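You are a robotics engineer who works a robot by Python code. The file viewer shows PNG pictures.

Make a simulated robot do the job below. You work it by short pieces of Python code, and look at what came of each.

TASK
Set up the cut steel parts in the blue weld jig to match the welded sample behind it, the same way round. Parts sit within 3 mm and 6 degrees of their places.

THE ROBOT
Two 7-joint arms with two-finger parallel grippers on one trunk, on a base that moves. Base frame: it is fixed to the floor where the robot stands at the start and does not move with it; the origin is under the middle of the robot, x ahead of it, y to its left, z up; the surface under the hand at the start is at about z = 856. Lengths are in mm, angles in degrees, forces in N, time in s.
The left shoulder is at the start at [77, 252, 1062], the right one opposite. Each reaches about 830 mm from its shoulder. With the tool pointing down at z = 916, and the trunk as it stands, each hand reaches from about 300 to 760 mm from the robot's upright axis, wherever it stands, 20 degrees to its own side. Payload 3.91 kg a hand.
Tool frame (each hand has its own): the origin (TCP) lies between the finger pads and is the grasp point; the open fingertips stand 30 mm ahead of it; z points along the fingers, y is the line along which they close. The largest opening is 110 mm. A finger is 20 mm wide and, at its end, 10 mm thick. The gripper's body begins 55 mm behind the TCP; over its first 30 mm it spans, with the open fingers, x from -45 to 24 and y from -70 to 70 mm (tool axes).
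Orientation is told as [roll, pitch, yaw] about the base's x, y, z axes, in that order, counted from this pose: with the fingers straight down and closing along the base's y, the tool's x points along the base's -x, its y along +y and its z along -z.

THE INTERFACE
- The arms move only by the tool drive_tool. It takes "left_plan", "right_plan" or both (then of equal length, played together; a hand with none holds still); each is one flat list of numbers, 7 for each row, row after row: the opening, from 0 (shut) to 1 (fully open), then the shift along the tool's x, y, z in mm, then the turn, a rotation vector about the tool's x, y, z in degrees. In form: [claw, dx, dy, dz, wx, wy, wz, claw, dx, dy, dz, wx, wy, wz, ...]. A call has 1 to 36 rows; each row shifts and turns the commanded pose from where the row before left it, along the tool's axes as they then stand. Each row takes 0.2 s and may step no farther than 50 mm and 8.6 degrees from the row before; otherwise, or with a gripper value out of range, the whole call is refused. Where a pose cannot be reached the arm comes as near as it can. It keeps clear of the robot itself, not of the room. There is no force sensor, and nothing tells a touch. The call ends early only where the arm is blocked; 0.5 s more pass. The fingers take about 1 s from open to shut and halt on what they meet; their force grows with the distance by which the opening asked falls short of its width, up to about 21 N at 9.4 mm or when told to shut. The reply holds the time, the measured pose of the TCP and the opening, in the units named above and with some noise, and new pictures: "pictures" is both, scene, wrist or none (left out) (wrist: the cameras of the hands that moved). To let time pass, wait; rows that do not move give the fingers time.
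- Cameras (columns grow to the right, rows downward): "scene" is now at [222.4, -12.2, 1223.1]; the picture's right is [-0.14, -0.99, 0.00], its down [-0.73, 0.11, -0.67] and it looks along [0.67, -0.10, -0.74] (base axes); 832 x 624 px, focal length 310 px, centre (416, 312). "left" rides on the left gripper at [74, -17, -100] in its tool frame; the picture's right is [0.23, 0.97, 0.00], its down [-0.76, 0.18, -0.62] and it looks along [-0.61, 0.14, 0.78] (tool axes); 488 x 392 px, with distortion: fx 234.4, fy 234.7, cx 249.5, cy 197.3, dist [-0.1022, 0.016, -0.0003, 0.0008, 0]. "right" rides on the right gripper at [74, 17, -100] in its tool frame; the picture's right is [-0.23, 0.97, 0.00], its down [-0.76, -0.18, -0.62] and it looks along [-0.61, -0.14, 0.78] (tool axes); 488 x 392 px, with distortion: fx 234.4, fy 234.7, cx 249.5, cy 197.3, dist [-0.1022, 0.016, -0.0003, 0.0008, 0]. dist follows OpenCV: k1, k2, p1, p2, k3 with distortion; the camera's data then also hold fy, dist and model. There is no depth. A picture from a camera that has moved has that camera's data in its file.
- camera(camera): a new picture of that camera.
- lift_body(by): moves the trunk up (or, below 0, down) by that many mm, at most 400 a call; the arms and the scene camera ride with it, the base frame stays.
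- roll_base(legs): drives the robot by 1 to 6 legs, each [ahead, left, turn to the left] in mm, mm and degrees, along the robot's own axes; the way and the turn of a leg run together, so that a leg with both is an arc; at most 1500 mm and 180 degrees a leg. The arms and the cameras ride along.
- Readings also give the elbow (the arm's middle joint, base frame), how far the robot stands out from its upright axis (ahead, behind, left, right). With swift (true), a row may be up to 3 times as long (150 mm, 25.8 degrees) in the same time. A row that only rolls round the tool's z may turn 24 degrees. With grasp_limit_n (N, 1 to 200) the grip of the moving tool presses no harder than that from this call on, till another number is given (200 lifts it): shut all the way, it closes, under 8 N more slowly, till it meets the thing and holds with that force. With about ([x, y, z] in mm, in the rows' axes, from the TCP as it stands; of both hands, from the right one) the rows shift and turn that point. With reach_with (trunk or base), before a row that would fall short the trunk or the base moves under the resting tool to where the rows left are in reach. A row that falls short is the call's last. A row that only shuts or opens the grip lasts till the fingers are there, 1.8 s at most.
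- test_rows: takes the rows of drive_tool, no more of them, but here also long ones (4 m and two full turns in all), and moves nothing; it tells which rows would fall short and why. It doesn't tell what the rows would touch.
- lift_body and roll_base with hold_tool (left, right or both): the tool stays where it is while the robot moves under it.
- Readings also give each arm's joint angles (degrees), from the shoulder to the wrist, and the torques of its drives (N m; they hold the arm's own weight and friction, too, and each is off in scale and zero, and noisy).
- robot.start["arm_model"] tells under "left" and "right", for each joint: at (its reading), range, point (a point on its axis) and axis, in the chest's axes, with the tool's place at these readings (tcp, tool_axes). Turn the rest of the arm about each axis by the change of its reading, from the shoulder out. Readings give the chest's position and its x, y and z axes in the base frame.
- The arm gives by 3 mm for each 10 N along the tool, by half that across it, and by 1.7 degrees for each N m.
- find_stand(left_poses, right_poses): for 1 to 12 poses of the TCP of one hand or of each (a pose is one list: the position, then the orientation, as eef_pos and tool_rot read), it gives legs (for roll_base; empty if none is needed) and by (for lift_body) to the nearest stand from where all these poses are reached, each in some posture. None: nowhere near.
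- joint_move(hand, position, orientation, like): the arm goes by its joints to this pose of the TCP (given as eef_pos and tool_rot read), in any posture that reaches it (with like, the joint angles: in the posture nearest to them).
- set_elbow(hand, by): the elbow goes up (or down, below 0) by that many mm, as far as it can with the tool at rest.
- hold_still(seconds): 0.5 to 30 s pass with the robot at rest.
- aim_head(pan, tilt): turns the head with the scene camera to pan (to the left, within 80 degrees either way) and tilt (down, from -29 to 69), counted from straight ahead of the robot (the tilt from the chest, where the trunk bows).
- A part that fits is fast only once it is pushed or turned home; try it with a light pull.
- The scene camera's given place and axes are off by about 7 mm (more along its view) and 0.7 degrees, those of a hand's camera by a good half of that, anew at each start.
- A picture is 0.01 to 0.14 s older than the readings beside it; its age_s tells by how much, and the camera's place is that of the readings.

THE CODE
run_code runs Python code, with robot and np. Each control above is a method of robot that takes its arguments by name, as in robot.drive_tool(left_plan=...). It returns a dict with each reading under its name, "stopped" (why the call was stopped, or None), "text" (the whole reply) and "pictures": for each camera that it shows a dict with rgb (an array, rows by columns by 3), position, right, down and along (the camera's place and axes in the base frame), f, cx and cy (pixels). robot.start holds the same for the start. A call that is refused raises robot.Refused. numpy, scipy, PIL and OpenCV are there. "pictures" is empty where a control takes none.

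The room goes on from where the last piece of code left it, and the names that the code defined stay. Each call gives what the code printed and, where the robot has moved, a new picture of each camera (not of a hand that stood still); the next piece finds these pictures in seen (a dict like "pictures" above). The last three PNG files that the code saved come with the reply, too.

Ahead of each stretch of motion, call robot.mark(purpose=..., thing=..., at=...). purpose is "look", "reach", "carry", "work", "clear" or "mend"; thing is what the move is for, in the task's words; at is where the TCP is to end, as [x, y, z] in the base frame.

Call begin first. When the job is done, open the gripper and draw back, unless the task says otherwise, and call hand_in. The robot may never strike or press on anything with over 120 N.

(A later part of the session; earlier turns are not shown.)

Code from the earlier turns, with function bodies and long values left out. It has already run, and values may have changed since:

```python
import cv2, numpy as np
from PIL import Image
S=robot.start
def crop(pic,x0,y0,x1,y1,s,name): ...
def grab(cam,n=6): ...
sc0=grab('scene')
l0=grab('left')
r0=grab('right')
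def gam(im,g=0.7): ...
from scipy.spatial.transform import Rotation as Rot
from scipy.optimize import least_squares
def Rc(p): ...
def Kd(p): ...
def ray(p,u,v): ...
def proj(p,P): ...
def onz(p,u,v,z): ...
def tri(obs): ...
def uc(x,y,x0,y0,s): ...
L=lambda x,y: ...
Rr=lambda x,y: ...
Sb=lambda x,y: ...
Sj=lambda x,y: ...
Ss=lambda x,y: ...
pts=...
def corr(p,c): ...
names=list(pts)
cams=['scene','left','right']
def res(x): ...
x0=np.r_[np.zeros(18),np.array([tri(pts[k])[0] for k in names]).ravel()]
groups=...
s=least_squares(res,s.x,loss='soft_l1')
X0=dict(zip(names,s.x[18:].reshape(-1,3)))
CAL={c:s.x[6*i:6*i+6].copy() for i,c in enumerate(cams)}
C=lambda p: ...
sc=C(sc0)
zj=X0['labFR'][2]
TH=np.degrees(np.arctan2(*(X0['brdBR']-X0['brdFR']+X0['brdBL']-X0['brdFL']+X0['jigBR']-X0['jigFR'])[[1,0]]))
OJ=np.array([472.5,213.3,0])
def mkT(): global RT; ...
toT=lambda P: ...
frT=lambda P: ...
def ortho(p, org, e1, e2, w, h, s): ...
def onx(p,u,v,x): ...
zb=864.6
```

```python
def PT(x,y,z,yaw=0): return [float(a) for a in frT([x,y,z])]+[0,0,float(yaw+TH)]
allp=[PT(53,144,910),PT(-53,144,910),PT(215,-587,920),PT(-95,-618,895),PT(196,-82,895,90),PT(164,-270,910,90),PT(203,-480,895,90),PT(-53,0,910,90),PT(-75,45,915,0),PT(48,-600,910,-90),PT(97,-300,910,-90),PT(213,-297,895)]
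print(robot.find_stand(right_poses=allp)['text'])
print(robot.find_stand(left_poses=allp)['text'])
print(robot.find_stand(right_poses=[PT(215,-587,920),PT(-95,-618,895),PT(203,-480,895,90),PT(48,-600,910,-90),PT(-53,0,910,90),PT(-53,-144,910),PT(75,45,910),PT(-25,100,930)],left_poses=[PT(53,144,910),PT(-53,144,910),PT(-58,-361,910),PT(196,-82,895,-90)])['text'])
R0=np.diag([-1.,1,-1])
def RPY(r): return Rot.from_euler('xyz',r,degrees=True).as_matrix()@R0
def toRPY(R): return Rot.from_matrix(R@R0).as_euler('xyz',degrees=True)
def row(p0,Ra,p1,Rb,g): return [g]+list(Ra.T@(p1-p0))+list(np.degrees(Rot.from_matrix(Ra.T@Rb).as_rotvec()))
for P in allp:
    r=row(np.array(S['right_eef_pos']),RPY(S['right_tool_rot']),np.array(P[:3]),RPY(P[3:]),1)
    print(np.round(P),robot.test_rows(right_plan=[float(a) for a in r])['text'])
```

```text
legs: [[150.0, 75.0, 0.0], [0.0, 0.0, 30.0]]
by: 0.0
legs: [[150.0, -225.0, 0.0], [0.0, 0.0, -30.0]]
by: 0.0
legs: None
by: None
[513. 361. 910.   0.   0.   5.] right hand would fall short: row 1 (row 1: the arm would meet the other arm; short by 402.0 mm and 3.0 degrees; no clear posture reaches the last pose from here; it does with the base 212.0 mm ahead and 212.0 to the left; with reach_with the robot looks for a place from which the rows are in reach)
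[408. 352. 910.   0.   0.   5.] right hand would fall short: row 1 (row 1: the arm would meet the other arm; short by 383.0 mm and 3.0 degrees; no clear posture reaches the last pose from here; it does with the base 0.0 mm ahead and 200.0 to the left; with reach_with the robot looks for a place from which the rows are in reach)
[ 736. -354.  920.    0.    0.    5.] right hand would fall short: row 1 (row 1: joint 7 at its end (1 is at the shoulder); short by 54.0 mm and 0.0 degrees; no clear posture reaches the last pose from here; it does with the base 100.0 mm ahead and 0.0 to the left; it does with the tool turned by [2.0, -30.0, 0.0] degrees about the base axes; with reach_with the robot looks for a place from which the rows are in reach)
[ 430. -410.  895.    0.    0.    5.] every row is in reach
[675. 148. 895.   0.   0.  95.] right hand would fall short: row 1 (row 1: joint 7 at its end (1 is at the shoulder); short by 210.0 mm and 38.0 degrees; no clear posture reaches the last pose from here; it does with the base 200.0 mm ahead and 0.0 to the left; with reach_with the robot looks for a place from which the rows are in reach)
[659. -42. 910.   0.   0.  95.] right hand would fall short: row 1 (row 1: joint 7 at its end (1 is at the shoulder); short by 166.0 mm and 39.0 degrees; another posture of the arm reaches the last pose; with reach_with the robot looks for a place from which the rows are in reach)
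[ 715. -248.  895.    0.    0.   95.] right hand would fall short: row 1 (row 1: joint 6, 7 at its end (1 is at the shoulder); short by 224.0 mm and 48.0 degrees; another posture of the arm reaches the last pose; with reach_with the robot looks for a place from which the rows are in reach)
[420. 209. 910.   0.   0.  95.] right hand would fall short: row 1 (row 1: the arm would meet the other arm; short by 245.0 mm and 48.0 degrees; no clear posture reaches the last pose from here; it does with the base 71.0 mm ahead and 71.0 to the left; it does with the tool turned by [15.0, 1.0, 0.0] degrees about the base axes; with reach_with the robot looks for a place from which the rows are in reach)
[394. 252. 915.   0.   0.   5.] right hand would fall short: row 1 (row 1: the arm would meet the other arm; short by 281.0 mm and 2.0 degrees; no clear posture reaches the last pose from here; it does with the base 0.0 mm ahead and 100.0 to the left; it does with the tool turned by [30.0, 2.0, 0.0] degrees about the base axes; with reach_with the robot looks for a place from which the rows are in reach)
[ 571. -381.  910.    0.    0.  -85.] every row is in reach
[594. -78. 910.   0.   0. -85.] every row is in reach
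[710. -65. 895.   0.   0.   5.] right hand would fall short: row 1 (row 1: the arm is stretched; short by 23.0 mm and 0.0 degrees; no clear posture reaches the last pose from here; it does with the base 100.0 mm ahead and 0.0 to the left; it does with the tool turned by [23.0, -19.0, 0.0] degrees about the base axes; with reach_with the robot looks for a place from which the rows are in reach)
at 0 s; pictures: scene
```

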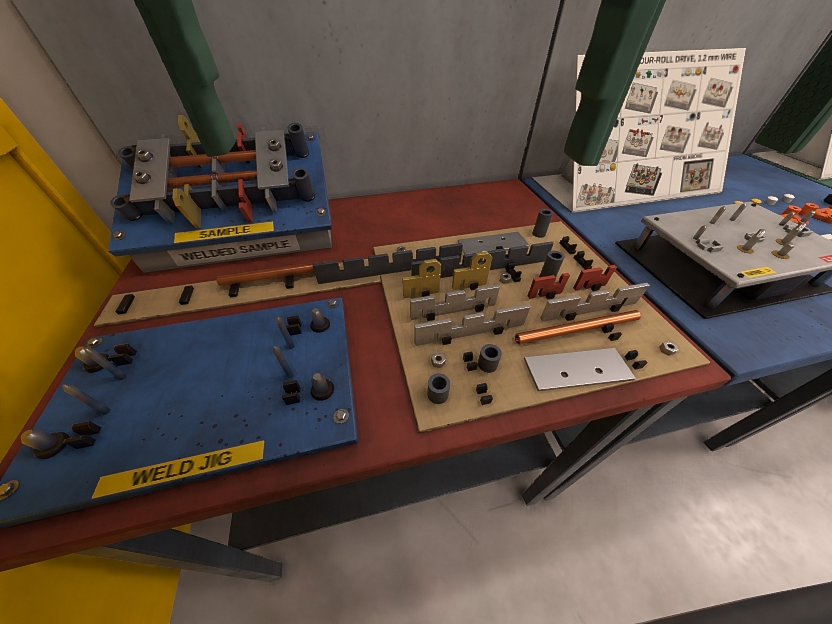

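```python
AM=S['arm_model']
def fk(h,q,full=False):
    m=AM[h];R=np.eye(3);t=np.zeros(3);PP=[]
    for i in range(7):
        a=np.array(m['axis'][i]);a=a/np.linalg.norm(a);p=np.array(m['point'][i])
        PP.append(R@p+t)
        Ri=Rot.from_rotvec(a*np.radians(q[i]-m['at'][i])).as_matrix()
        t=t+R@(p-Ri@p);R=R@Ri
    out=(R@np.array(m['tcp'])+t,R@np.array(m['tool_axes']).T)
    return out+(PP,) if full else out
for h in AM:
    P=np.array(AM[h]['point']);print(h,np.linalg.norm(P[3]-P[1]),np.linalg.norm(P[5]-P[3]),np.linalg.norm(np.array(AM[h]['tcp'])-P[5]))
CH=np.array(S['chest position']);CA=np.array(S['chest axes']).T
print(CA@fk('right',AM['right']['at'])[0]+CH)
print('floor pts',[onz(sc,*q,0) for q in [(280,578),(283,563),(528,503),(230,515),(560,455),(706,447),(416,623),(650,620),(830,592),(175,620)]])
print('edge',[toT(onz(sc,*q,857)) for q in [(0,563),(400,461),(727,378)]],[onz(sc,*q,857) for q in [(0,563),(400,461),(727,378)]])
def ik(h,P,R,stand,q0,dz=0):
    Rb=Rot.from_euler('z',stand[2],degrees=True).as_matrix();ob=np.array([stand[0],stand[1],dz])
    p=CA.T@(Rb.T@(np.array(P)-ob)-CH);Rt=CA.T@Rb.T@R
    rg=np.array(AM[h]['range']);mid=rg.mean(1);hw=(rg[:,1]-rg[:,0])/2
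    def f(q):
        a,b=fk(h,q)
        return np.r_[a-p,3*np.degrees(Rot.from_matrix(Rt.T@b).as_rotvec()),0.5*((q-mid)/hw)**3]
    s=least_squares(f,np.clip(q0,rg[:,0]+.1,rg[:,1]-.1),bounds=(rg[:,0],rg[:,1]))
    return s.x,np.linalg.norm(s.fun[:6])
q0=np.array(AM['right']['at'])
tests=dict(slvBL=PT(53,144,910),slvFL=PT(-53,144,910),slv4=PT(215,-587,920),nut2=PT(-95,-618,895),tube2p=PT(196,-82,895,90),tube2m=PT(196,-82,895,-90),railAp=PT(164,-270,910,90),railAm=PT(164,-270,910,-90),pl2p=PT(203,-480,895,90),pl2m=PT(203,-480,895,-90),railFp=PT(-53,0,910,90),railFm=PT(-53,0,910,-90),lugF=PT(-75,45,915,0),redm=PT(48,-600,910,-90),redp=PT(48,-510,910,90),yelp=PT(97,-300,910,90),slv1=PT(-86,-282,900),hi=PT(-25,100,1000))
for st in [(150,75,30),(150,100,15),(150,150,5)]:
    print(st)
    for k,P in tests.items():
        q,e=ik('right',P[:3],RPY(P[3:]),st,np.array([110,50,-77,70,-40,80,-100-P[5]]))
        print('  ',k,np.round(q),round(e,1))
```

```text
left 334.1681163725827 308.6452656367825 189.93243535531258
right 334.1706899175928 308.59405373402774 189.9636544184176
[ 386.97 -193.4  1179.31]
floor pts [array([337.97, 366.71,   0.  ]), array([372.62, 362.72,   0.  ]), array([ 411.84, -443.45,    0.  ]), array([527.76, 554.13,   0.  ]), array([ 543.65, -625.88,    0.  ]), array([  487.36, -1198.69,     0.  ]), array([182.89, -19.94,   0.  ]), array([  89.4 , -669.46,    0.  ]), array([   62.06, -1234.01,     0.  ]), array([290.23, 641.84,   0.  ])]
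edge [array([-153.58,  148.13,  857.  ]), array([-151.75, -221.01,  857.  ]), array([-150.  , -671.05,  857.  ])] [array([307.04, 348.03, 857.  ]), array([339.82, -19.66, 857.  ]), array([ 379.29, -467.97,  857.  ])]
(150, 75, 30)
   slvBL [132.   3. -95.  90. -80.  86. -69.] 0.0
   slvFL [133.  -5. -93.  99. -80.  84. -52.] 0.0
   slv4 [  82.  114.  -59.   97.  -76.   82. -168.] 0.0
   nut2 [ 130.  147.  -86.  126.  -90.  115. -172.] 65.7
   tube2p [ 125.   44.  -89.  113.  -90.   92. -172.] 17.9
   tube2m [129.  45. -94. 110. -86.  89.   0.] 0.0
   railAp [ 108.   73.  -66.  135.  -90.  105. -172.] 48.4
   railAm [117.  80. -77. 130. -85.  97. -14.] 0.0
   pl2p [  13.  147.  -51.  111. -164.  -34. -136.] 44.4
   pl2m [ 62. 116. -45. 114. -74.  70. -59.] 0.0
   railFp [ 133.   15.  -91.  130.  -81.   85. -130.] 0.0
   railFm [134.  15. -92. 130. -80.  84.  50.] 0.0
   lugF [135.   6. -91. 122. -79.  84. -39.] 0.0
   redm [100. 141. -79. 123. -77.  78. -83.] 0.0
   redp [ 120.  106.  -82.  144.  -85.  115. -172.] 145.7
   yelp [  72.   73.  -24.  144.  -83.  115. -172.] 35.8
   slv1 [ 75.  63. -35. 144. -62. 115. -72.] 125.5
   hi [142.   5. -87. 103. -69.  90. -55.] 0.0
(150, 100, 15)
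   slvBL [132. -13. -94.  78. -80.  86. -79.] 0.0
   slvFL [134. -17. -92.  91. -79.  85. -62.] 0.0
   slv4 [ 114.   84.  -73.   87.  -91.   99. -166.] 0.0
   nut2 [ 128.  138.  -87.  133.  -90.  100. -172.] 15.4
   tube2p [ 131.   26.  -97.  104.  -90.   85. -172.] 39.1
   tube2m [130.  26. -96.  97. -83.  86.  -9.] 0.0
   railAp [ 166.   46. -137.  131.  -90.   65. -172.] 61.8
   railAm [128.  59. -91. 119. -85.  93. -20.] 0.0
   pl2p [ 167.   67. -147.  126. -111.   80. -172.] 137.5
   pl2m [114.  80. -77. 104. -90.  95. -57.] 0.0
   railFp [ 133.    5.  -90.  123.  -81.   85. -142.] 0.0
   railFm [134.   5. -91. 123. -80.  83.  38.] 0.0
   lugF [135.  -4. -91. 116. -79.  83. -50.] 0.0
   redm [ 77. 121. -57. 118. -74.  73. -79.] 0.0
   redp [ 170.   85. -136.  144.  -94.  109. -172.] 138.4
   yelp [ 100.   57.  -55.  137.  -90.  115. -172.] 49.2
   slv1 [ 92.  53. -51. 144. -68. 115. -76.] 85.4
   hi [144.  -8. -86.  95. -69.  89. -66.] 0.0
(150, 150, 5)
   slvBL [132. -16. -93.  81. -80.  86. -84.] 0.0
   slvFL [135. -20. -91.  96. -79.  84. -65.] 0.0
   slv4 [ 129.   68.  -91.   74.  -90.   95. -172.] 7.4
   nut2 [ 121.  121.  -85.  124.  -90.   94. -172.] 19.8
   tube2p [ 137.   19. -105.  104.  -90.   77. -172.] 56.9
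   tube2m [130.  19. -97.  92. -83.  86. -18.] 0.0
   railAp [ 170.   32. -147.  128.  -95.   49. -172.] 77.7
   railAm [130.  50. -93. 111. -84.  91. -29.] 0.0
   pl2p [ 162.   57. -147.  121. -118.   66. -172.] 146.3
   pl2m [124.  67. -88.  91. -89.  93. -65.] 0.0
   railFp [ 133.    4.  -90.  125.  -81.   85. -149.] 0.0
   railFm [135.   4. -91. 125. -80.  83.  31.] 0.0
   lugF [136.  -5. -90. 119. -79.  83. -56.] 0.0
   redm [ 45. 114. -27. 106. -71.  72. -85.] 0.0
   redp [ 170.   69. -147.  142. -109.   94. -172.] 152.3
   yelp [ 170.   43. -142.  139.  -95.   62. -172.] 70.0
   slv1 [112.  64. -72. 144. -71. 101. -97.] 62.6
   hi [145. -10. -84.  98. -68.  88. -71.] 0.0
at 0 s; pictures: none, as the robot has not moved
```

```python
ll=C(l0)
print('screen floor line',[onz(sc,*q,0) for q in [(181,572),(172,622)]],[onz(ll,*L(*q)[1:],0) for q in [(1116,2),(1087,100)]])
print('screen edge', [ (y,(lambda r:sc['position']+r*(y-sc['position'][1])/r[1])(ray(sc,*q))) for q in [(0,98),(120,268)] for y in [600,650]])
def to_now(P,st):
    Rb=Rot.from_euler('z',st[2],degrees=True).as_matrix()
    return Rb.T@(np.array(P[:3])-[st[0],st[1],0]),Rb.T@RPY(P[3:])
def chain(st,poses,park=[230,380,1100,0,0,0]):
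    p,R=np.array(S['right_eef_pos']),RPY(S['right_tool_rot'])
    pl,Rl=np.array(S['left_eef_pos']),RPY(S['left_tool_rot'])
    rr=[1,0,0,0,0,0,0];lr=row(pl,Rl,np.array(park[:3],float),RPY(park[3:]),1)
    for P in poses:
        p1,R1=to_now(P,st); rr+=row(p,R,p1,R1,1);lr+=[1,0,0,0,0,0,0];p,R=p1,R1
    return robot.test_rows(right_plan=[float(a) for a in rr],left_plan=[float(a) for a in lr])['text']
def job(a,b):
    up=lambda t:(t[0],t[1],1000,t[3])
    return [PT(*up(a)),PT(*a),PT(*up(a)),PT((a[0]+b[0])/2,(a[1]+b[1])/2,1000,(a[3]+b[3])/2),PT(*up(b)),PT(*b)]
J=dict(railF=((131,-405,905,-90),(-53,0,910,-90)),lugF=((97,-310,915,-90),(-75,45,920,-180)),xl=((-5,-355,905,-90),(0,85,910,0)),red=((48,-600,905,-90),(75,-45,910,0)),
 slv1=((-86,-282,900,-90),(-53,144,910,-90)),slv2=((-58,-361,900,-90),(53,144,910,-90)),slv4=((215,-587,915,-90),(53,-144,920,-90)),nut2=((-95,-618,895,-90),(-24,-104,950,-90)),pl2=((203,-480,895,-90),(0,100,940,0)),pl1=((-94,-476,895,-90),(0,-100,940,-180)),tube2=((196,-82,895,-90),(20,0,920,-90)))
for st in [(90,130,5),(90,100,15)]:
    print(st)
    for k,(a,b) in J.items(): print('  ',k,chain(st,job(a,b))[:230])
```

```text
screen floor line [array([396.95, 662.32,   0.  ]), array([287.28, 648.57,   0.  ])] [array([123.9, 599.1,   0. ]), array([255.27, 615.91,   0.  ])]
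screen edge [(600, array([ 966.18,  600.  , 1076.31])), (650, array([1026.26,  650.  , 1064.74])), (600, array([918.31, 600.  , 739.31])), (650, array([974.51, 650.  , 700.43]))]
(90, 130, 5)
   railF left hand would fall short: row 1, 2, 3, 4, 5, 6, 7 (row 1: the arm would meet the robot's body; short by 311.0 mm and 0.0 degrees; another posture of the arm reaches the last pose; with reach_with the robot looks for a place from
   lugF left hand would fall short: row 1, 2, 3, 4, 5, 6, 7 (row 1: the arm would meet the robot's body; short by 311.0 mm and 0.0 degrees; another posture of the arm reaches the last pose; with reach_with the robot looks for a place from
   xl left hand would fall short: row 1, 2, 3, 4, 5, 6, 7 (row 1: the arm would meet the robot's body; short by 311.0 mm and 0.0 degrees; another posture of the arm reaches the last pose; with reach_with the robot looks for a place from
   red left hand would fall short: row 1, 2, 3, 4, 5, 6, 7 (row 1: the arm would meet the robot's body; short by 311.0 mm and 0.0 degrees; another posture of the arm reaches the last pose; with reach_with the robot looks for a place from
   slv1 left hand would fall short: row 1, 2, 3, 4, 5, 6, 7 (row 1: the arm would meet the robot's body; short by 311.0 mm and 0.0 degrees; another posture of the arm reaches the last pose; with reach_with the robot looks for a place from
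   slv2 left hand would fall short: row 1, 2, 3, 4, 5, 6, 7 (row 1: the arm would meet the robot's body; short by 311.0 mm and 0.0 degrees; another posture of the arm reaches the last pose; with reach_with the robot looks for a place from
   slv4 left hand would fall short: row 1, 2, 3, 4, 5, 6, 7 (row 1: the arm would meet the robot's body; short by 311.0 mm and 0.0 degrees; another posture of the arm reaches the last pose; with reach_with the robot looks for a place from
   nut2 left hand would fall short: row 1, 2, 3, 4, 5, 6, 7 (row 1: the arm would meet the robot's body; short by 311.0 mm and 0.0 degrees; another posture of the arm reaches the last pose; with reach_with the robot looks for a place from
   pl2 left hand would fall short: row 1, 2, 3, 4, 5, 6, 7 (row 1: the arm would meet the robot's body; short by 311.0 mm and 0.0 degrees; another posture of the arm reaches the last pose; with reach_with the robot looks for a place from
   pl1 left hand would fall short: row 1, 2, 3, 4, 5, 6, 7 (row 1: the arm would meet the robot's body; short by 311.0 mm and 0.0 degrees; another posture of the arm reaches the last pose; with reach_with the robot looks for a place from
   tube2 left hand would fall short: row 1, 2, 3, 4, 5, 6, 7 (row 1: the arm would meet the robot's body; short by 311.0 mm and 0.0 degrees; another posture of the arm reaches the last pose; with reach_with the robot looks for a place from
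(90, 100, 15)
   railF left hand would fall short: row 1, 2, 3, 4, 5, 6, 7 (row 1: the arm would meet the robot's body; short by 311.0 mm and 0.0 degrees; another posture of the arm reaches the last pose; with reach_with the robot looks for a place from
   lugF left hand would fall short: row 1, 2, 3, 4, 5, 6, 7 (row 1: the arm would meet the robot's body; short by 311.0 mm and 0.0 degrees; another posture of the arm reaches the last pose; with reach_with the robot looks for a place from
   xl left hand would fall short: row 1, 2, 3, 4, 5, 6, 7 (row 1: the arm would meet the robot's body; short by 311.0 mm and 0.0 degrees; another posture of the arm reaches the last pose; with reach_with the robot looks for a place from
   red left hand would fall short: row 1, 2, 3, 4, 5, 6, 7 (row 1: the arm would meet the robot's body; short by 311.0 mm and 0.0 degrees; another posture of the arm reaches the last pose; with reach_with the robot looks for a place from
   slv1 left hand would fall short: row 1, 2, 3, 4, 5, 6, 7 (row 1: the arm would meet the robot's body; short by 311.0 mm and 0.0 degrees; another posture of the arm reaches the last pose; with reach_with the robot looks for a place from
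   slv2 left hand would fall short: row 1, 2, 3, 4, 5, 6, 7 (row 1: the arm would meet the robot's body; short by 311.0 mm and 0.0 degrees; another posture of the arm reaches the last pose; with reach_with the robot looks for a place from
   slv4 left hand would fall short: row 1, 2, 3, 4, 5, 6, 7 (row 1: the arm would meet the robot's body; short by 311.0 mm and 0.0 degrees; another posture of the arm reaches the last pose; with reach_with the robot looks for a place from
   nut2 left hand would fall short: row 1, 2, 3, 4, 5, 6, 7 (row 1: the arm would meet the robot's body; short by 311.0 mm and 0.0 degrees; another posture of the arm reaches the last pose; with reach_with the robot looks for a place from
   pl2 left hand would fall short: row 1, 2, 3, 4, 5, 6, 7 (row 1: the arm would meet the robot's body; short by 311.0 mm and 0.0 degrees; another posture of the arm reaches the last pose; with reach_with the robot looks for a place from
   pl1 left hand would fall short: row 1, 2, 3, 4, 5, 6, 7 (row 1: the arm would meet the robot's body; short by 311.0 mm and 0.0 degrees; another posture of the arm reaches the last pose; with reach_with the robot looks for a place from
   tube2 left hand would fall short: row 1, 2, 3, 4, 5, 6, 7 (row 1: the arm would meet the robot's body; short by 311.0 mm and 0.0 degrees; another posture of the arm reaches the last pose; with reach_with the robot looks for a place from
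at 0 s; pictures: scene
```

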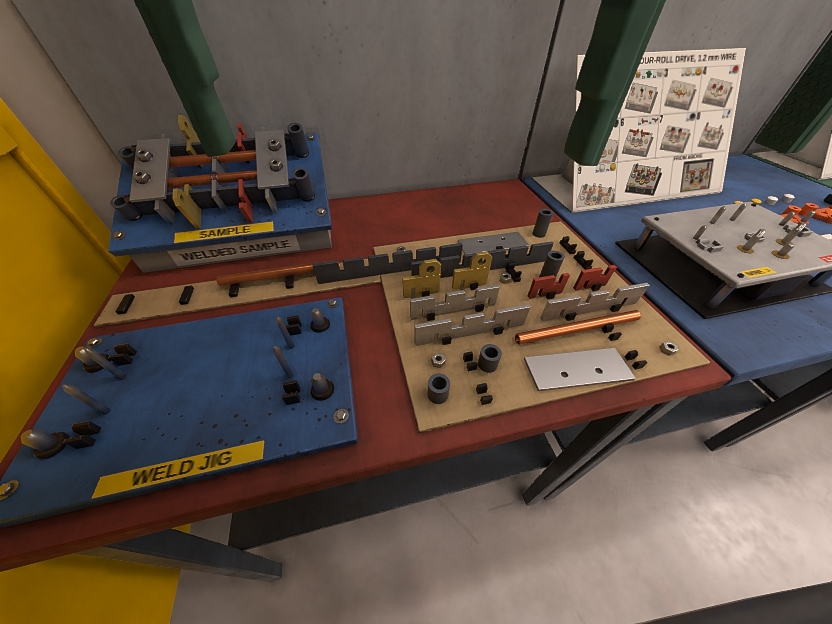

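```python
# sample pose from its plate corners / bolts
sp={'FLb':((146,722),(-94,162,4)),'FRb':((1155,607),(-94,-162,4)),'BRb':((1104,238),(94,-162,4)),'FL':((95,807),(-116,177,0)),'FR':((1206,679),(-116,-177,0)),'BR':((1141,215),(116,-177,0)),
'lFL':((420,765),(-115,80,0)),'lFR':((917,700),(-115,-80,0)),'lBR':((914,657),(-95,-80,0)),'lBL':((424,717),(-95,80,0))}
def f(x):
    R=Rot.from_euler('xyz',x[3:6],degrees=True).as_matrix()
    return np.concatenate([proj(sc,frT(R@np.array(P)+x[:3]))-Ss(*uv)[1:] for uv,P in sp.values()])
s=least_squares(f,[380,0,950,0,0,0]);print(s.x,s.fun.reshape(-1,2).T)
SP=s.x
RS=Rot.from_euler('xyz',SP[3:6],degrees=True).as_matrix()
def ortho2(p,org,e1,e2,w,h,s,R=np.eye(3),t=np.zeros(3)):
    return ortho(p,R@np.array(org,float)+t,R@np.array(e1,float),R@np.array(e2,float),w,h,s)
a=ortho2(sc,(-57,180,90),(0,-1,0),(0,0,-1),360,110,4,RS,SP[:3])
b=ortho2(sc,(110,180,46),(0,-1,0),(-1,0,0),360,220,4,RS,SP[:3])
Image.fromarray(gam(np.vstack([a,b]))).save('a.png')
a=ortho(sc,(161.5,-120,930),(0,-1,0),(0,0,-1),440,80,3.5)
b=ortho(sc,(128.5,-120,930),(0,-1,0),(0,0,-1),440,80,3.5)
c=ortho(C(r0),(161.5,-120,930),(0,-1,0),(0,0,-1),440,80,3.5)
d=ortho(C(r0),(128.5,-120,930),(0,-1,0),(0,0,-1),440,80,3.5)
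Image.fromarray(gam(np.vstack([a,c,b,d]))).save('b.png')
```

```text
[360.33  -1.27 963.22  -0.8  -21.68  -0.58] [[-0.27 -0.69  0.46 -0.16 -0.67  0.1   0.03  0.57  0.67  0.04]
 [ 2.29  2.24  0.88 -0.82 -1.78 -1.07 -0.73  0.32 -0.38 -1.  ]]
at 0 s; pictures: a.png, b.png
```

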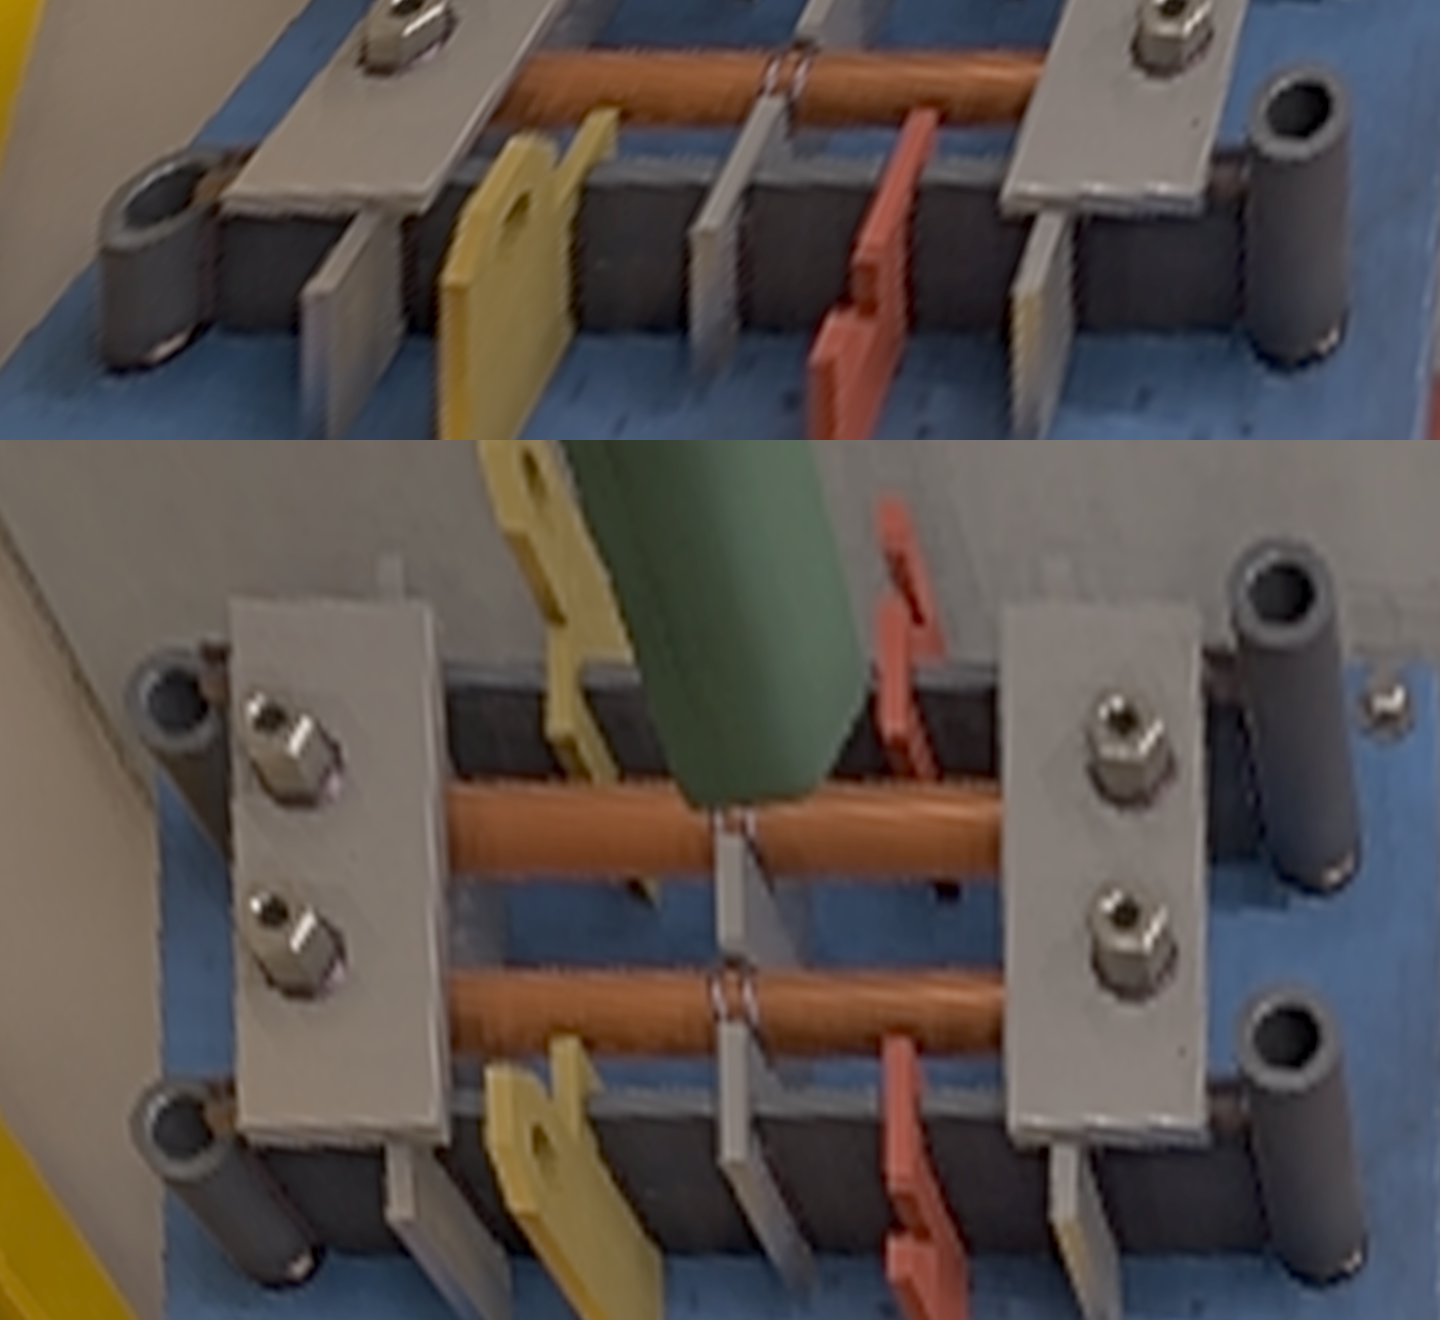

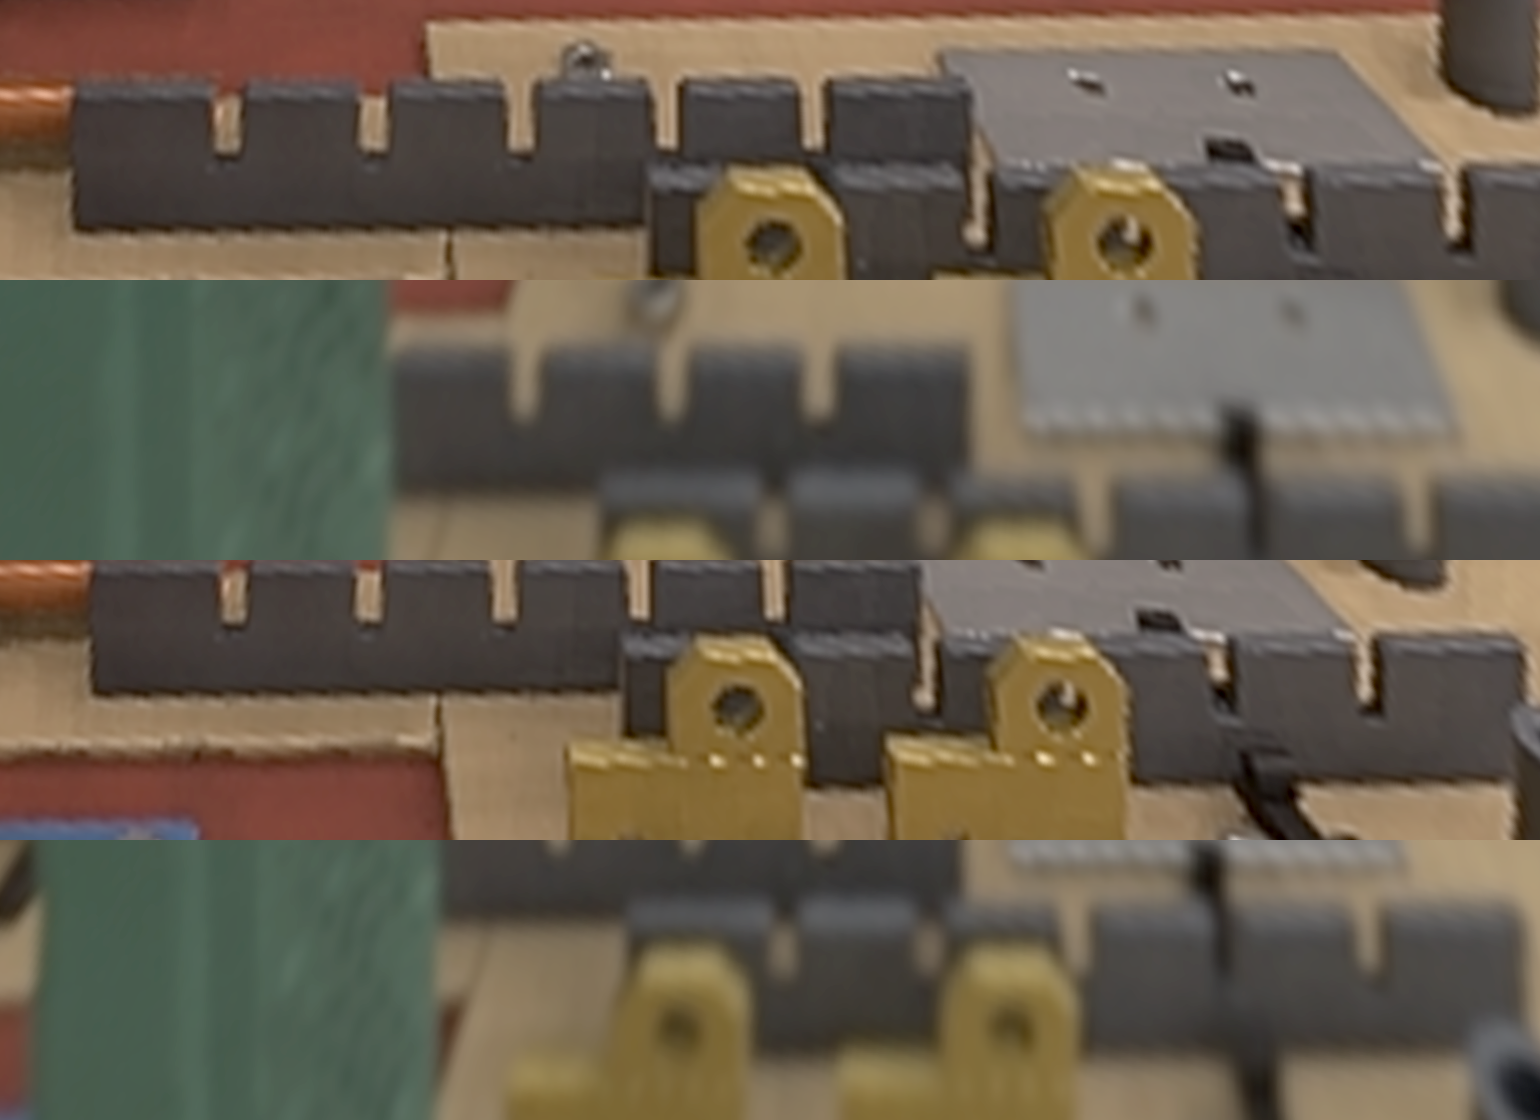

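```python
def chainL(st,poses,park):
    p,R=np.array(S['left_eef_pos']),RPY(S['left_tool_rot'])
    pl,Rl=np.array(S['right_eef_pos']),RPY(S['right_tool_rot'])
    rr=[1,0,0,0,0,0,0];lr=row(pl,Rl,np.array(park[:3],float),RPY(park[3:]),1)
    for P in poses:
        p1,R1=to_now(P,st); rr+=row(p,R,p1,R1,1);lr+=[1,0,0,0,0,0,0];p,R=p1,R1
    return robot.test_rows(left_plan=[float(a) for a in rr],right_plan=[float(a) for a in lr])['text']
for park in [[330,-480,1100,0,0,-30],[250,-520,1100,0,0,-40],[300,-500,1150,0,0,-30],[200,-560,1050,0,0,-50]]:
    print(park,chainL((0,0,0),[],park)[:150])
q0=np.array(AM['left']['at'])
tests=dict(slvBL=PT(53,144,910,-90),slvFL=PT(-53,144,910,-90),slv4=PT(215,-587,920,-90),nut2=PT(-95,-618,895,-90),tube2m=PT(196,-82,895,-90),pl2m=PT(203,-480,895,-90),pl1m=PT(-94,-476,895,-90),railFm=PT(-53,0,910,-90),lugF=PT(-75,45,915,-180),lugB=PT(75,45,915,0),redm=PT(48,-600,910,-90),yelp=PT(97,-300,910,90),slv1=PT(-86,-282,900,-90),hi=PT(-75,-45,1000,0))
for st in [(90,-130,-15),(80,-220,0),(70,-100,-25)]:
    print(st)
    for k,P in tests.items():
        q,e=ik('left',P[:3],RPY(P[3:]),st,np.array([120,40,-80,100,100,-85,60+P[5]]))
        print('  ',k,np.round(q),round(e,1))
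```

```text
[330, -480, 1100, 0, 0, -30] right hand would fall short: row 1 (row 1: joint 1, 6 at its end (1 is at the shoulder); short by 160.0 mm and 16.0 degrees; another posture of the ar
[250, -520, 1100, 0, 0, -40] right hand would fall short: row 1 (row 1: joint 1, 6 at its end (1 is at the shoulder); short by 236.0 mm and 26.0 degrees; another posture of the ar
[300, -500, 1150, 0, 0, -30] right hand would fall short: row 1 (row 1: joint 1, 6 at its end (1 is at the shoulder); short by 217.0 mm and 20.0 degrees; another posture of the ar
[200, -560, 1050, 0, 0, -50] right hand would fall short: row 1 (row 1: joint 1, 6 at its end (1 is at the shoulder); short by 283.0 mm and 33.0 degrees; another posture of the ar
(90, -130, -15)
   slvBL [ 82. 119. -60. 116. 104. -76. -70.] 0.0
   slvFL [101. 135. -75. 132. 101. -80. -72.] 0.0
   slv4 [123. -22. -52.  11.  53. -92. -39.] 22.8
   nut2 [128. -17. -92.  76.  96. -88.  22.] 0.0
   tube2m [121.  70. -84. 102.  90. -94. -38.] 0.0
   pl2m [125.   7. -92.  56.  93. -91. -21.] 0.0
   pl1m [130.   5. -93. 112.  97. -85.  36.] 0.0
   railFm [ 163.  114. -111.  144.  100. -113.  -34.] 21.2
   lugF [ 123.  125.  -80.  144.  103.  -98. -140.] 16.7
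   lugB [ 62. 113. -36. 123. 105. -76.  38.] 0.0
   redm [128. -11. -91.  60.  96. -91.   0.] 0.0
   yelp [ 160.   33. -131.  113.  114.  -63.  172.] 0.0
   slv1 [ 154.   34. -114.  144.  104.  -67.   31.] 5.2
   hi [ 163.   97.  -92.  144.  126. -115.   76.] 23.8
(80, -220, 0)
   slvBL [104.  86. -65.  93.  89. -98. -79.] 0.0
   slvFL [ 69. 114. -47. 112. 105. -76. -81.] 0.0
   slv4 [127. -23. -90.  21.  92. -84. -41.] 38.3
   nut2 [129. -19. -91.  83.  97. -87.  16.] 0.0
   tube2m [125.  51. -90.  80.  91. -92. -56.] 0.0
   pl2m [124.  -8. -89.  38.  90. -92. -39.] 0.0
   pl1m [131.   5. -93. 114.  97. -85.  23.] 0.0
   railFm [ 48. 111. -20. 132. 104. -74. -52.] 0.0
   lugF [  74.  111.  -44.  130.  102.  -80. -151.] 0.0
   lugB [118.  79. -78. 101.  91. -98.  27.] 0.0
   redm [128. -16. -91.  60.  96. -91.  -9.] 0.0
   yelp [132.  34. -96. 101.  97. -88. 162.] 0.0
   slv1 [130.  42. -91. 140.  96. -88.  13.] 0.0
   hi [ 114.   87.  -53.  134.  110. -110.   55.] 0.0
(70, -100, -25)
   slvBL [ 95. 129. -73. 119. 103. -78. -70.] 0.0
   slvFL [110. 147. -81. 134.  99. -85. -72.] 0.0
   slv4 [124. -13. -58.  11.  59. -93. -38.] 15.5
   nut2 [128.  -8. -92.  77.  96. -88.  25.] 0.0
   tube2m [111.  82. -73. 107.  90. -95. -36.] 0.0
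   pl2m [126.  18. -92.  61.  93. -91. -17.] 0.0
   pl1m [130.  14. -93. 113.  96. -86.  39.] 0.0
   railFm [ 152.  124.  -98.  144.  103. -115.  -35.] 31.6
   lugF [  83.  147.  -69.  144.  115.  -66. -154.] 25.7
   lugB [ 83. 120. -58. 126. 104. -77.  39.] 0.0
   redm [128.  -1. -92.  63.  96. -91.   3.] 0.0
   yelp [ 170.   37. -145.  116.  118.  -58.  172.] 0.6
   slv1 [ 170.   33. -132.  144.  111.  -55.   28.] 12.1
   hi [ 72. 147. -32. 144. 139. -74.  39.] 34.2
at 0 s; pictures: scene
```

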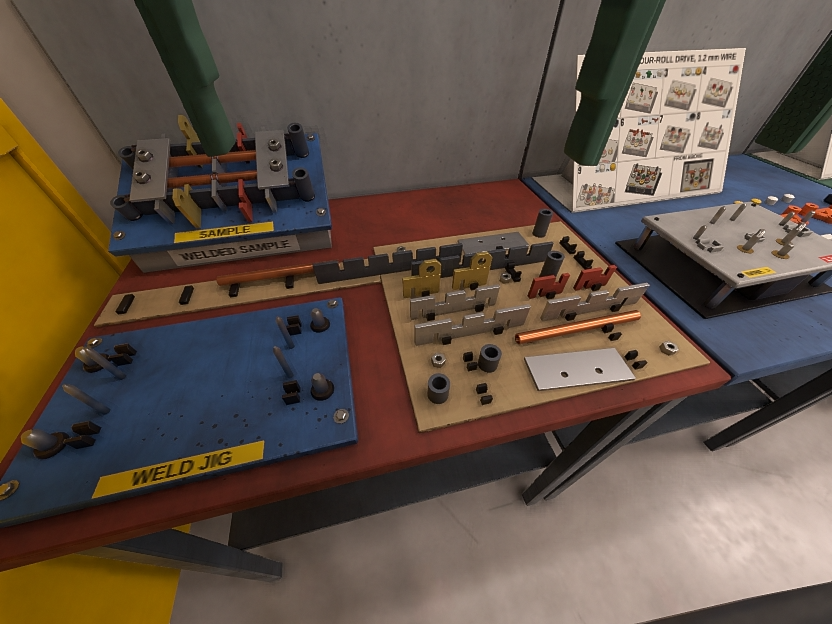

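```python
a=ortho(sc,(-4,-260,930),(0,-1,0),(0,0,-1),400,75,3.8)
b=ortho(sc,(45.5,-260,930),(0,-1,0),(0,0,-1),400,75,3.8)
c=ortho(sc,(95,-260,940),(0,-1,0),(0,0,-1),400,85,3.8)
d=np.hstack([ortho(sc,(-45,-380,868.2),(0,-1,0),(-1,0,0),200,100,3.8),ortho(sc,(255,-380,868.2),(0,-1,0),(-1,0,0),200,100,3.8)])
Image.fromarray(gam(np.vstack([a,b,c,d]),.85)).save('a.png')
for park in [[420,-400,1100,0,0,0],[420,-420,1050,0,0,0],[400,-450,1100,0,-20,0],[350,-450,1100,0,-30,-20],[400,-480,1150,0,-30,-20],[450,-450,1150,0,-30,0],[300,-480,1000,0,-20,-20]]:
    print(park,chainL((0,0,0),[],park)[:150])
```

```text
[420, -400, 1100, 0, 0, 0] every row is in reach
[420, -420, 1050, 0, 0, 0] every row is in reach
[400, -450, 1100, 0, -20, 0] every row is in reach
[350, -450, 1100, 0, -30, -20] every row is in reach
[400, -480, 1150, 0, -30, -20] every row is in reach
[450, -450, 1150, 0, -30, 0] every row is in reach
[300, -480, 1000, 0, -20, -20] every row is in reach
at 0 s; pictures: scene, a.png
```

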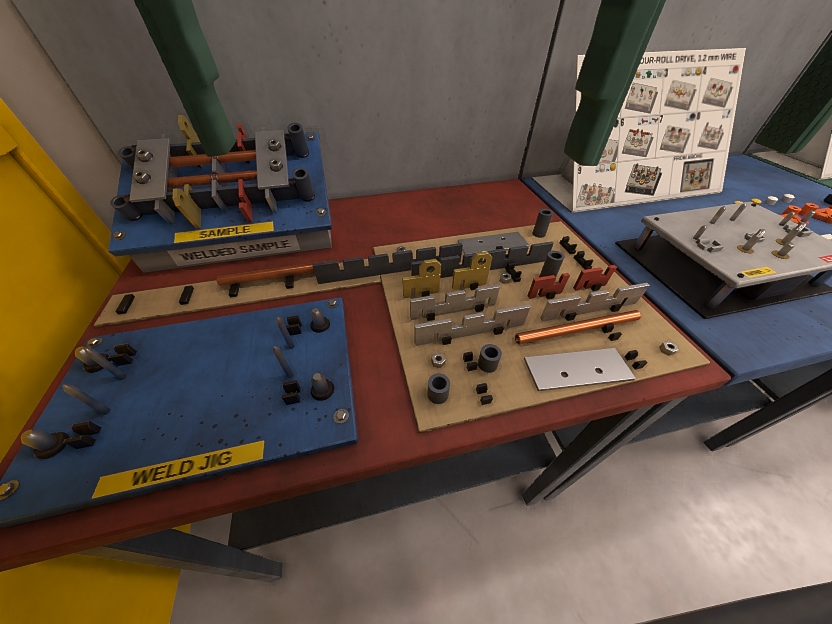

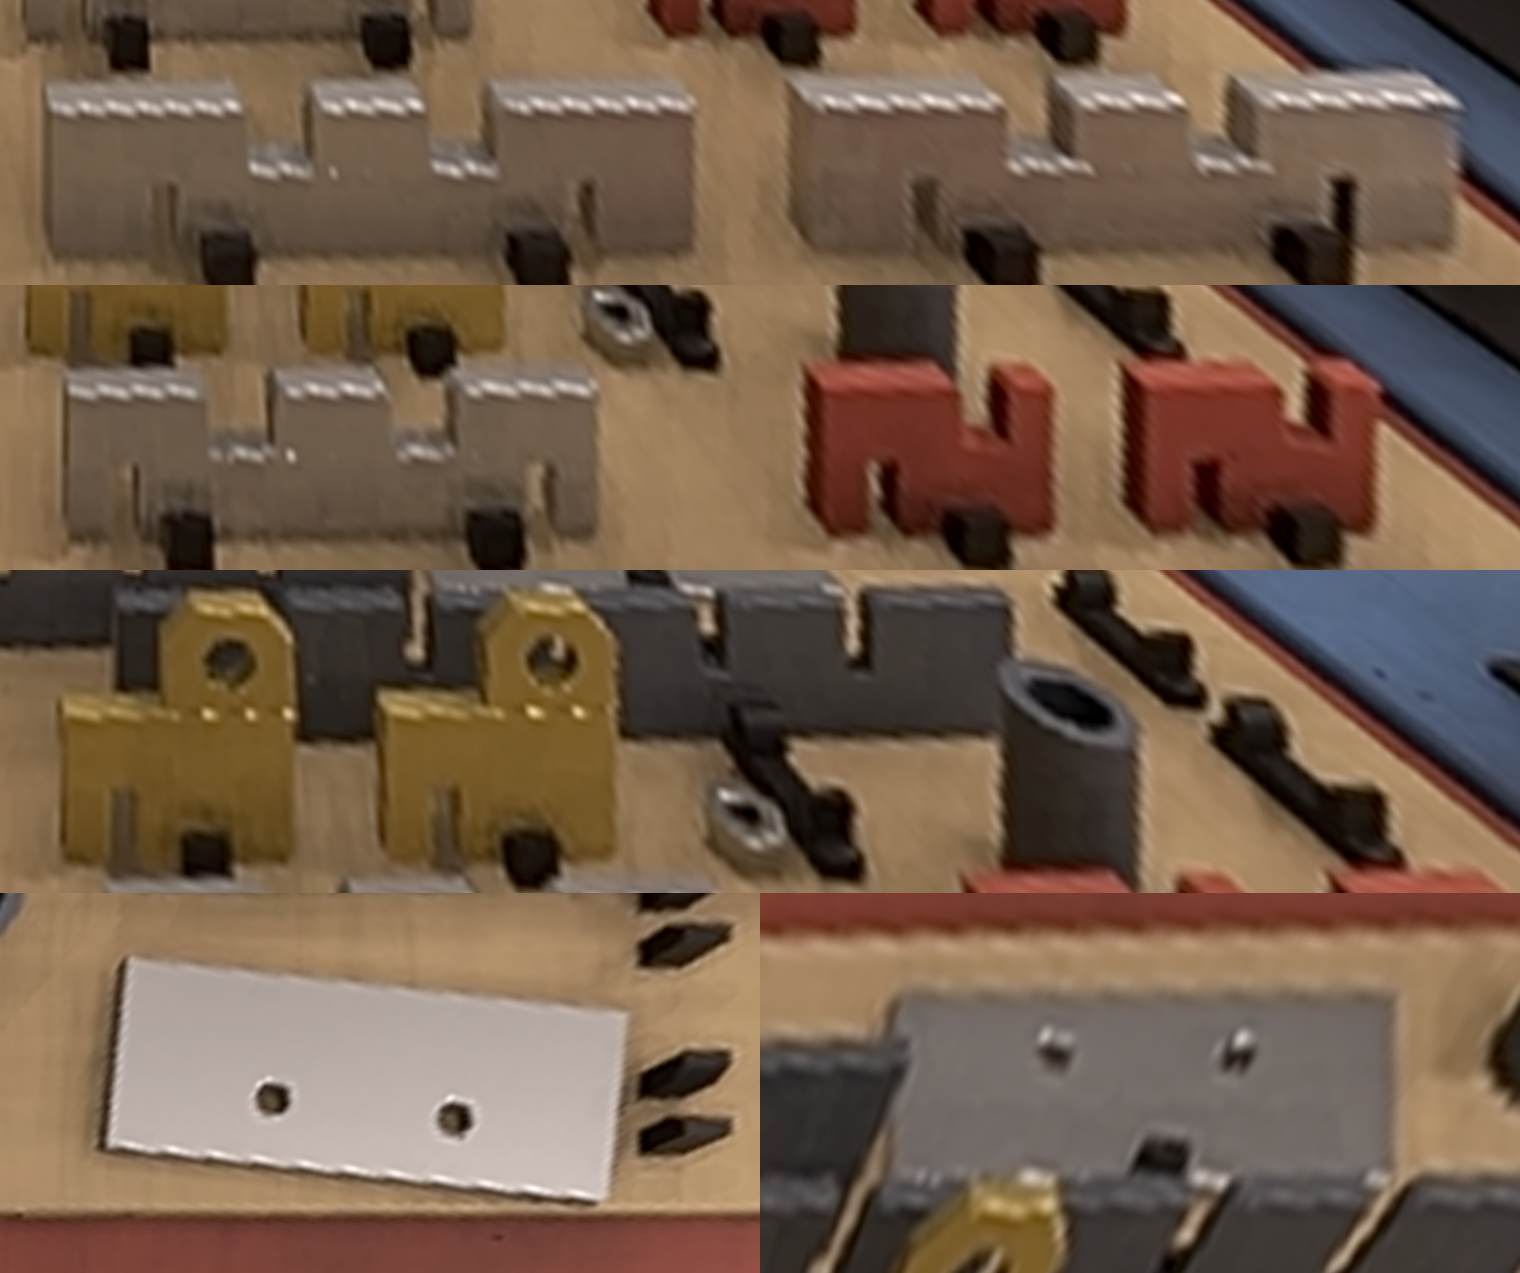

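```python
print('board',onz(sc,573,211,856),onz(sc,721,191,856),'fixture',onz(sc,615,241,856),onz(sc,706,318,856))
park=[400,-430,1120,0,-10,0]
J=dict(railF=((131,-425,905,-90),(-53,0,910,-90)),lugF=((97,-310,915,-90),(-75,42,920,-180)),redF=((48,-600,905,-90),(-70,-42,910,-180)),xl=((-5,-355,905,-90),(0,85,910,0)),red=((48,-600,905,-90),(75,-45,910,0)),
 slv1=((-86,-282,900,-90),(-53,144,910,-90)),slv2=((-58,-361,900,-90),(53,144,910,-90)),slv4=((215,-587,915,-90),(53,-144,920,-90)),slv3=((85,-531,915,-90),(-53,-144,920,-90)),nut2=((-95,-618,895,-90),(-24,-104,950,-90)),pl2=((203,-480,895,-90),(0,100,940,0)),pl1=((-94,-476,895,-90),(0,-100,940,0)),tube2=((196,-82,895,-90),(20,0,920,-90)))
for st in [(110,-310,0),(80,-290,-8)]:
    print(st)
    for k,(a,b) in J.items(): print('  ',k,chainL(st,job(a,b),park)[:170])
```

```text
board [ 828.84 -483.74  856.  ] [ 871.86 -916.33  856.  ] fixture [ 701.31 -509.35  856.  ] [ 481.73 -527.43  856.  ]
(110, -310, 0)
   railF every row is in reach
   lugF every row is in reach
   redF every row is in reach
   xl every row is in reach
   red every row is in reach
   slv1 left hand would fall short: row 3, 4 (row 3: joint 4 at its end (1 is at the shoulder); short by 92.0 mm and 0.0 degrees; another posture of the arm reaches the last pose
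   slv2 every row is in reach
   slv4 left hand would fall short: row 2, 4 (row 2: the arm would meet the robot's body; short by 9.0 mm and 2.0 degrees; another posture of the arm reaches the last pose; with 
   slv3 every row is in reach
   nut2 every row is in reach
   pl2 every row is in reach
   pl1 left hand would fall short: row 2, 3, 4, 5, 6 (row 2: the arm would meet the robot's body; short by 195.0 mm and 73.0 degrees; another posture of the arm reaches the last
   tube2 every row is in reach
(80, -290, -8)
   railF every row is in reach
   lugF every row is in reach
   redF every row is in reach
   xl every row is in reach
   red every row is in reach
   slv1 left hand would fall short: row 3, 4, 5 (row 3: joint 4 at its end (1 is at the shoulder); short by 99.0 mm and 0.0 degrees; another posture of the arm reaches the last p
   slv2 every row is in reach
   slv4 every row is in reach
   slv3 every row is in reach
   nut2 every row is in reach
   pl2 every row is in reach
   pl1 every row is in reach
   tube2 every row is in reach
at 0 s; pictures: scene
```

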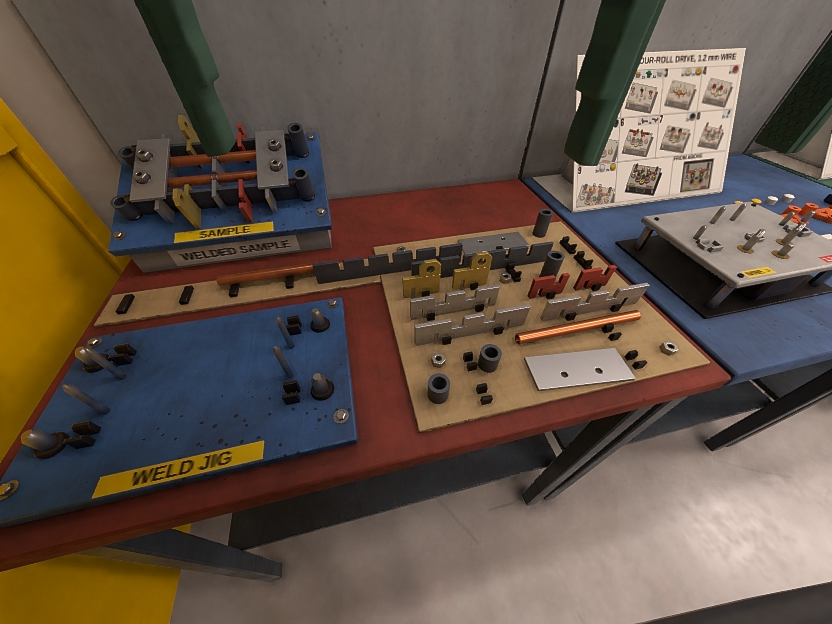

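```python
ST=dict(S); LOG=[]
CMD={h:np.r_[S[h+'_eef_pos'],S[h+'_tool_rot']].astype(float) for h in ['left','right']}
GR={'left':1.,'right':1.}
def W(x,y,z,yaw=-90,g=None,v=230,roll=0,pitch=0):
    return dict(p=np.r_[frT([x,y,z]),roll,pitch,yaw+TH],g=g,v=v)
def plan(h,wps,sm=0.6,start=None,g0=None):
    p=np.array(CMD[h] if start is None else start,float);g=GR[h] if g0 is None else g0
    T=[0];Q=[np.r_[p,g]]
    for w in wps:
        q=np.r_[w['p'],Q[-1][6] if w.get('g') is None else w['g']/110.]
        d=np.linalg.norm(q[:3]-Q[-1][:3]);a=np.linalg.norm(q[3:6]-Q[-1][3:6])
        T.append(T[-1]+max(d/w.get('v',230),a/41.,w.get('t',0),1e-3));Q.append(q)
    T=np.array(T);Q=np.array(Q)
    n=int(np.ceil((T[-1]+sm)/0.2-1e-6));k=n*0.2/(T[-1]+sm)
    off=np.linspace(-sm,0,25)
    out=[np.array([np.interp(0.2*i/k+off,T,Q[:,j]).mean() for j in range(7)]) for i in range(n+1)]
    rows=[]
    for a,b in zip(out[:-1],out[1:]): rows.append(row(a[:3],RPY(a[3:6]),b[:3],RPY(b[3:6]),float(np.clip(b[6],0,1))))
    return rows,out[-1]
flat=lambda rows:[float(a) for r in rows for a in r]
def show(r,h='left'):
    P=np.array(r[h+'_eef_pos']);o=np.array(r[h+'_tool_rot'])
    e=np.r_[P,o]-CMD[h];e[5]=(e[5]+180)%360-180
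    print('t',r['clock'],'stop',r['stopped'],'T',toT(P),'rot',o-[0,0,TH],'grip',r[h+'_grip_width'],'err',e,'q',r[h+'_joint angles'])
def go(wps,h='left',sm=0.6,other=None,test=True,**kw):
    global ST
    rows,end=plan(h,wps,sm);args={h+'_plan':rows}
    if other:
        h2,w2=other;r2,e2=plan(h2,w2,sm)
        while len(r2)<len(rows): r2.append([r2[-1][0]]+[0]*6)
        while len(rows)<len(r2): rows.append([rows[-1][0]]+[0]*6)
        args[h2+'_plan']=r2
    args={k:flat(v) for k,v in args.items()}
    if test:
        t=robot.test_rows(**args)['text']
        if 'every row is in reach' not in t: raise RuntimeError(t)
    r=robot.drive_tool(**args,pictures='none',**kw)
    CMD[h]=end[:6].copy();GR[h]=end[6]
    if other: CMD[h2]=e2[:6].copy();GR[h2]=e2[6]
    ST=r;LOG.append({k:v for k,v in r.items() if k!='pictures'});show(r,h)
    if r['stopped']: print(r['text'])
    return r
def mark(purpose,thing,w): robot.mark(purpose=purpose,thing=thing,at=[round(float(a),1) for a in (w['p'][:3] if isinstance(w,dict) else w[:3])])
park=[400,-430,1120,0,-10,0]
print(chainL((0,0,0),[PT(-20,-160,1090,-30),PT(-86,-282,980,-90),PT(-86,-282,900,-90),PT(-86,-282,980,-90),PT(-53,144,980,-90),PT(-53,144,910,-90),PT(-53,144,980,-90),PT(-58,-361,980,-90),PT(-58,-361,900,-90),PT(-58,-361,980,-90),PT(53,144,980,-90),PT(53,144,910,-90)],park))
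rows,e=plan('left',[W(-86,-282,980,-90,g=50)]);print(len(rows),np.array(rows)[[0,1,2,5,-2,-1]])
```

```text
left hand would fall short: row 9, 11 (row 9: the arm would meet the robot's body; short by 10.0 mm and 0.0 degrees; another posture of the arm reaches the last pose; with reach_with the robot looks for a place from which the rows are in reach)
14 [[  0.99   0.12  -3.03   3.25   0.     0.     1.36]
 [  0.97   0.12  -8.38   8.96   0.     0.     3.76]
 [  0.93  -0.7  -13.71  14.67   0.     0.     6.16]
 [  0.78  -7.32 -15.88  18.68   0.     0.     7.85]
 [  0.46  -8.2   -1.75   8.96   0.     0.     3.76]
 [  0.45  -3.01  -0.44   3.25   0.     0.     1.36]]
at 0 s; pictures: scene
```

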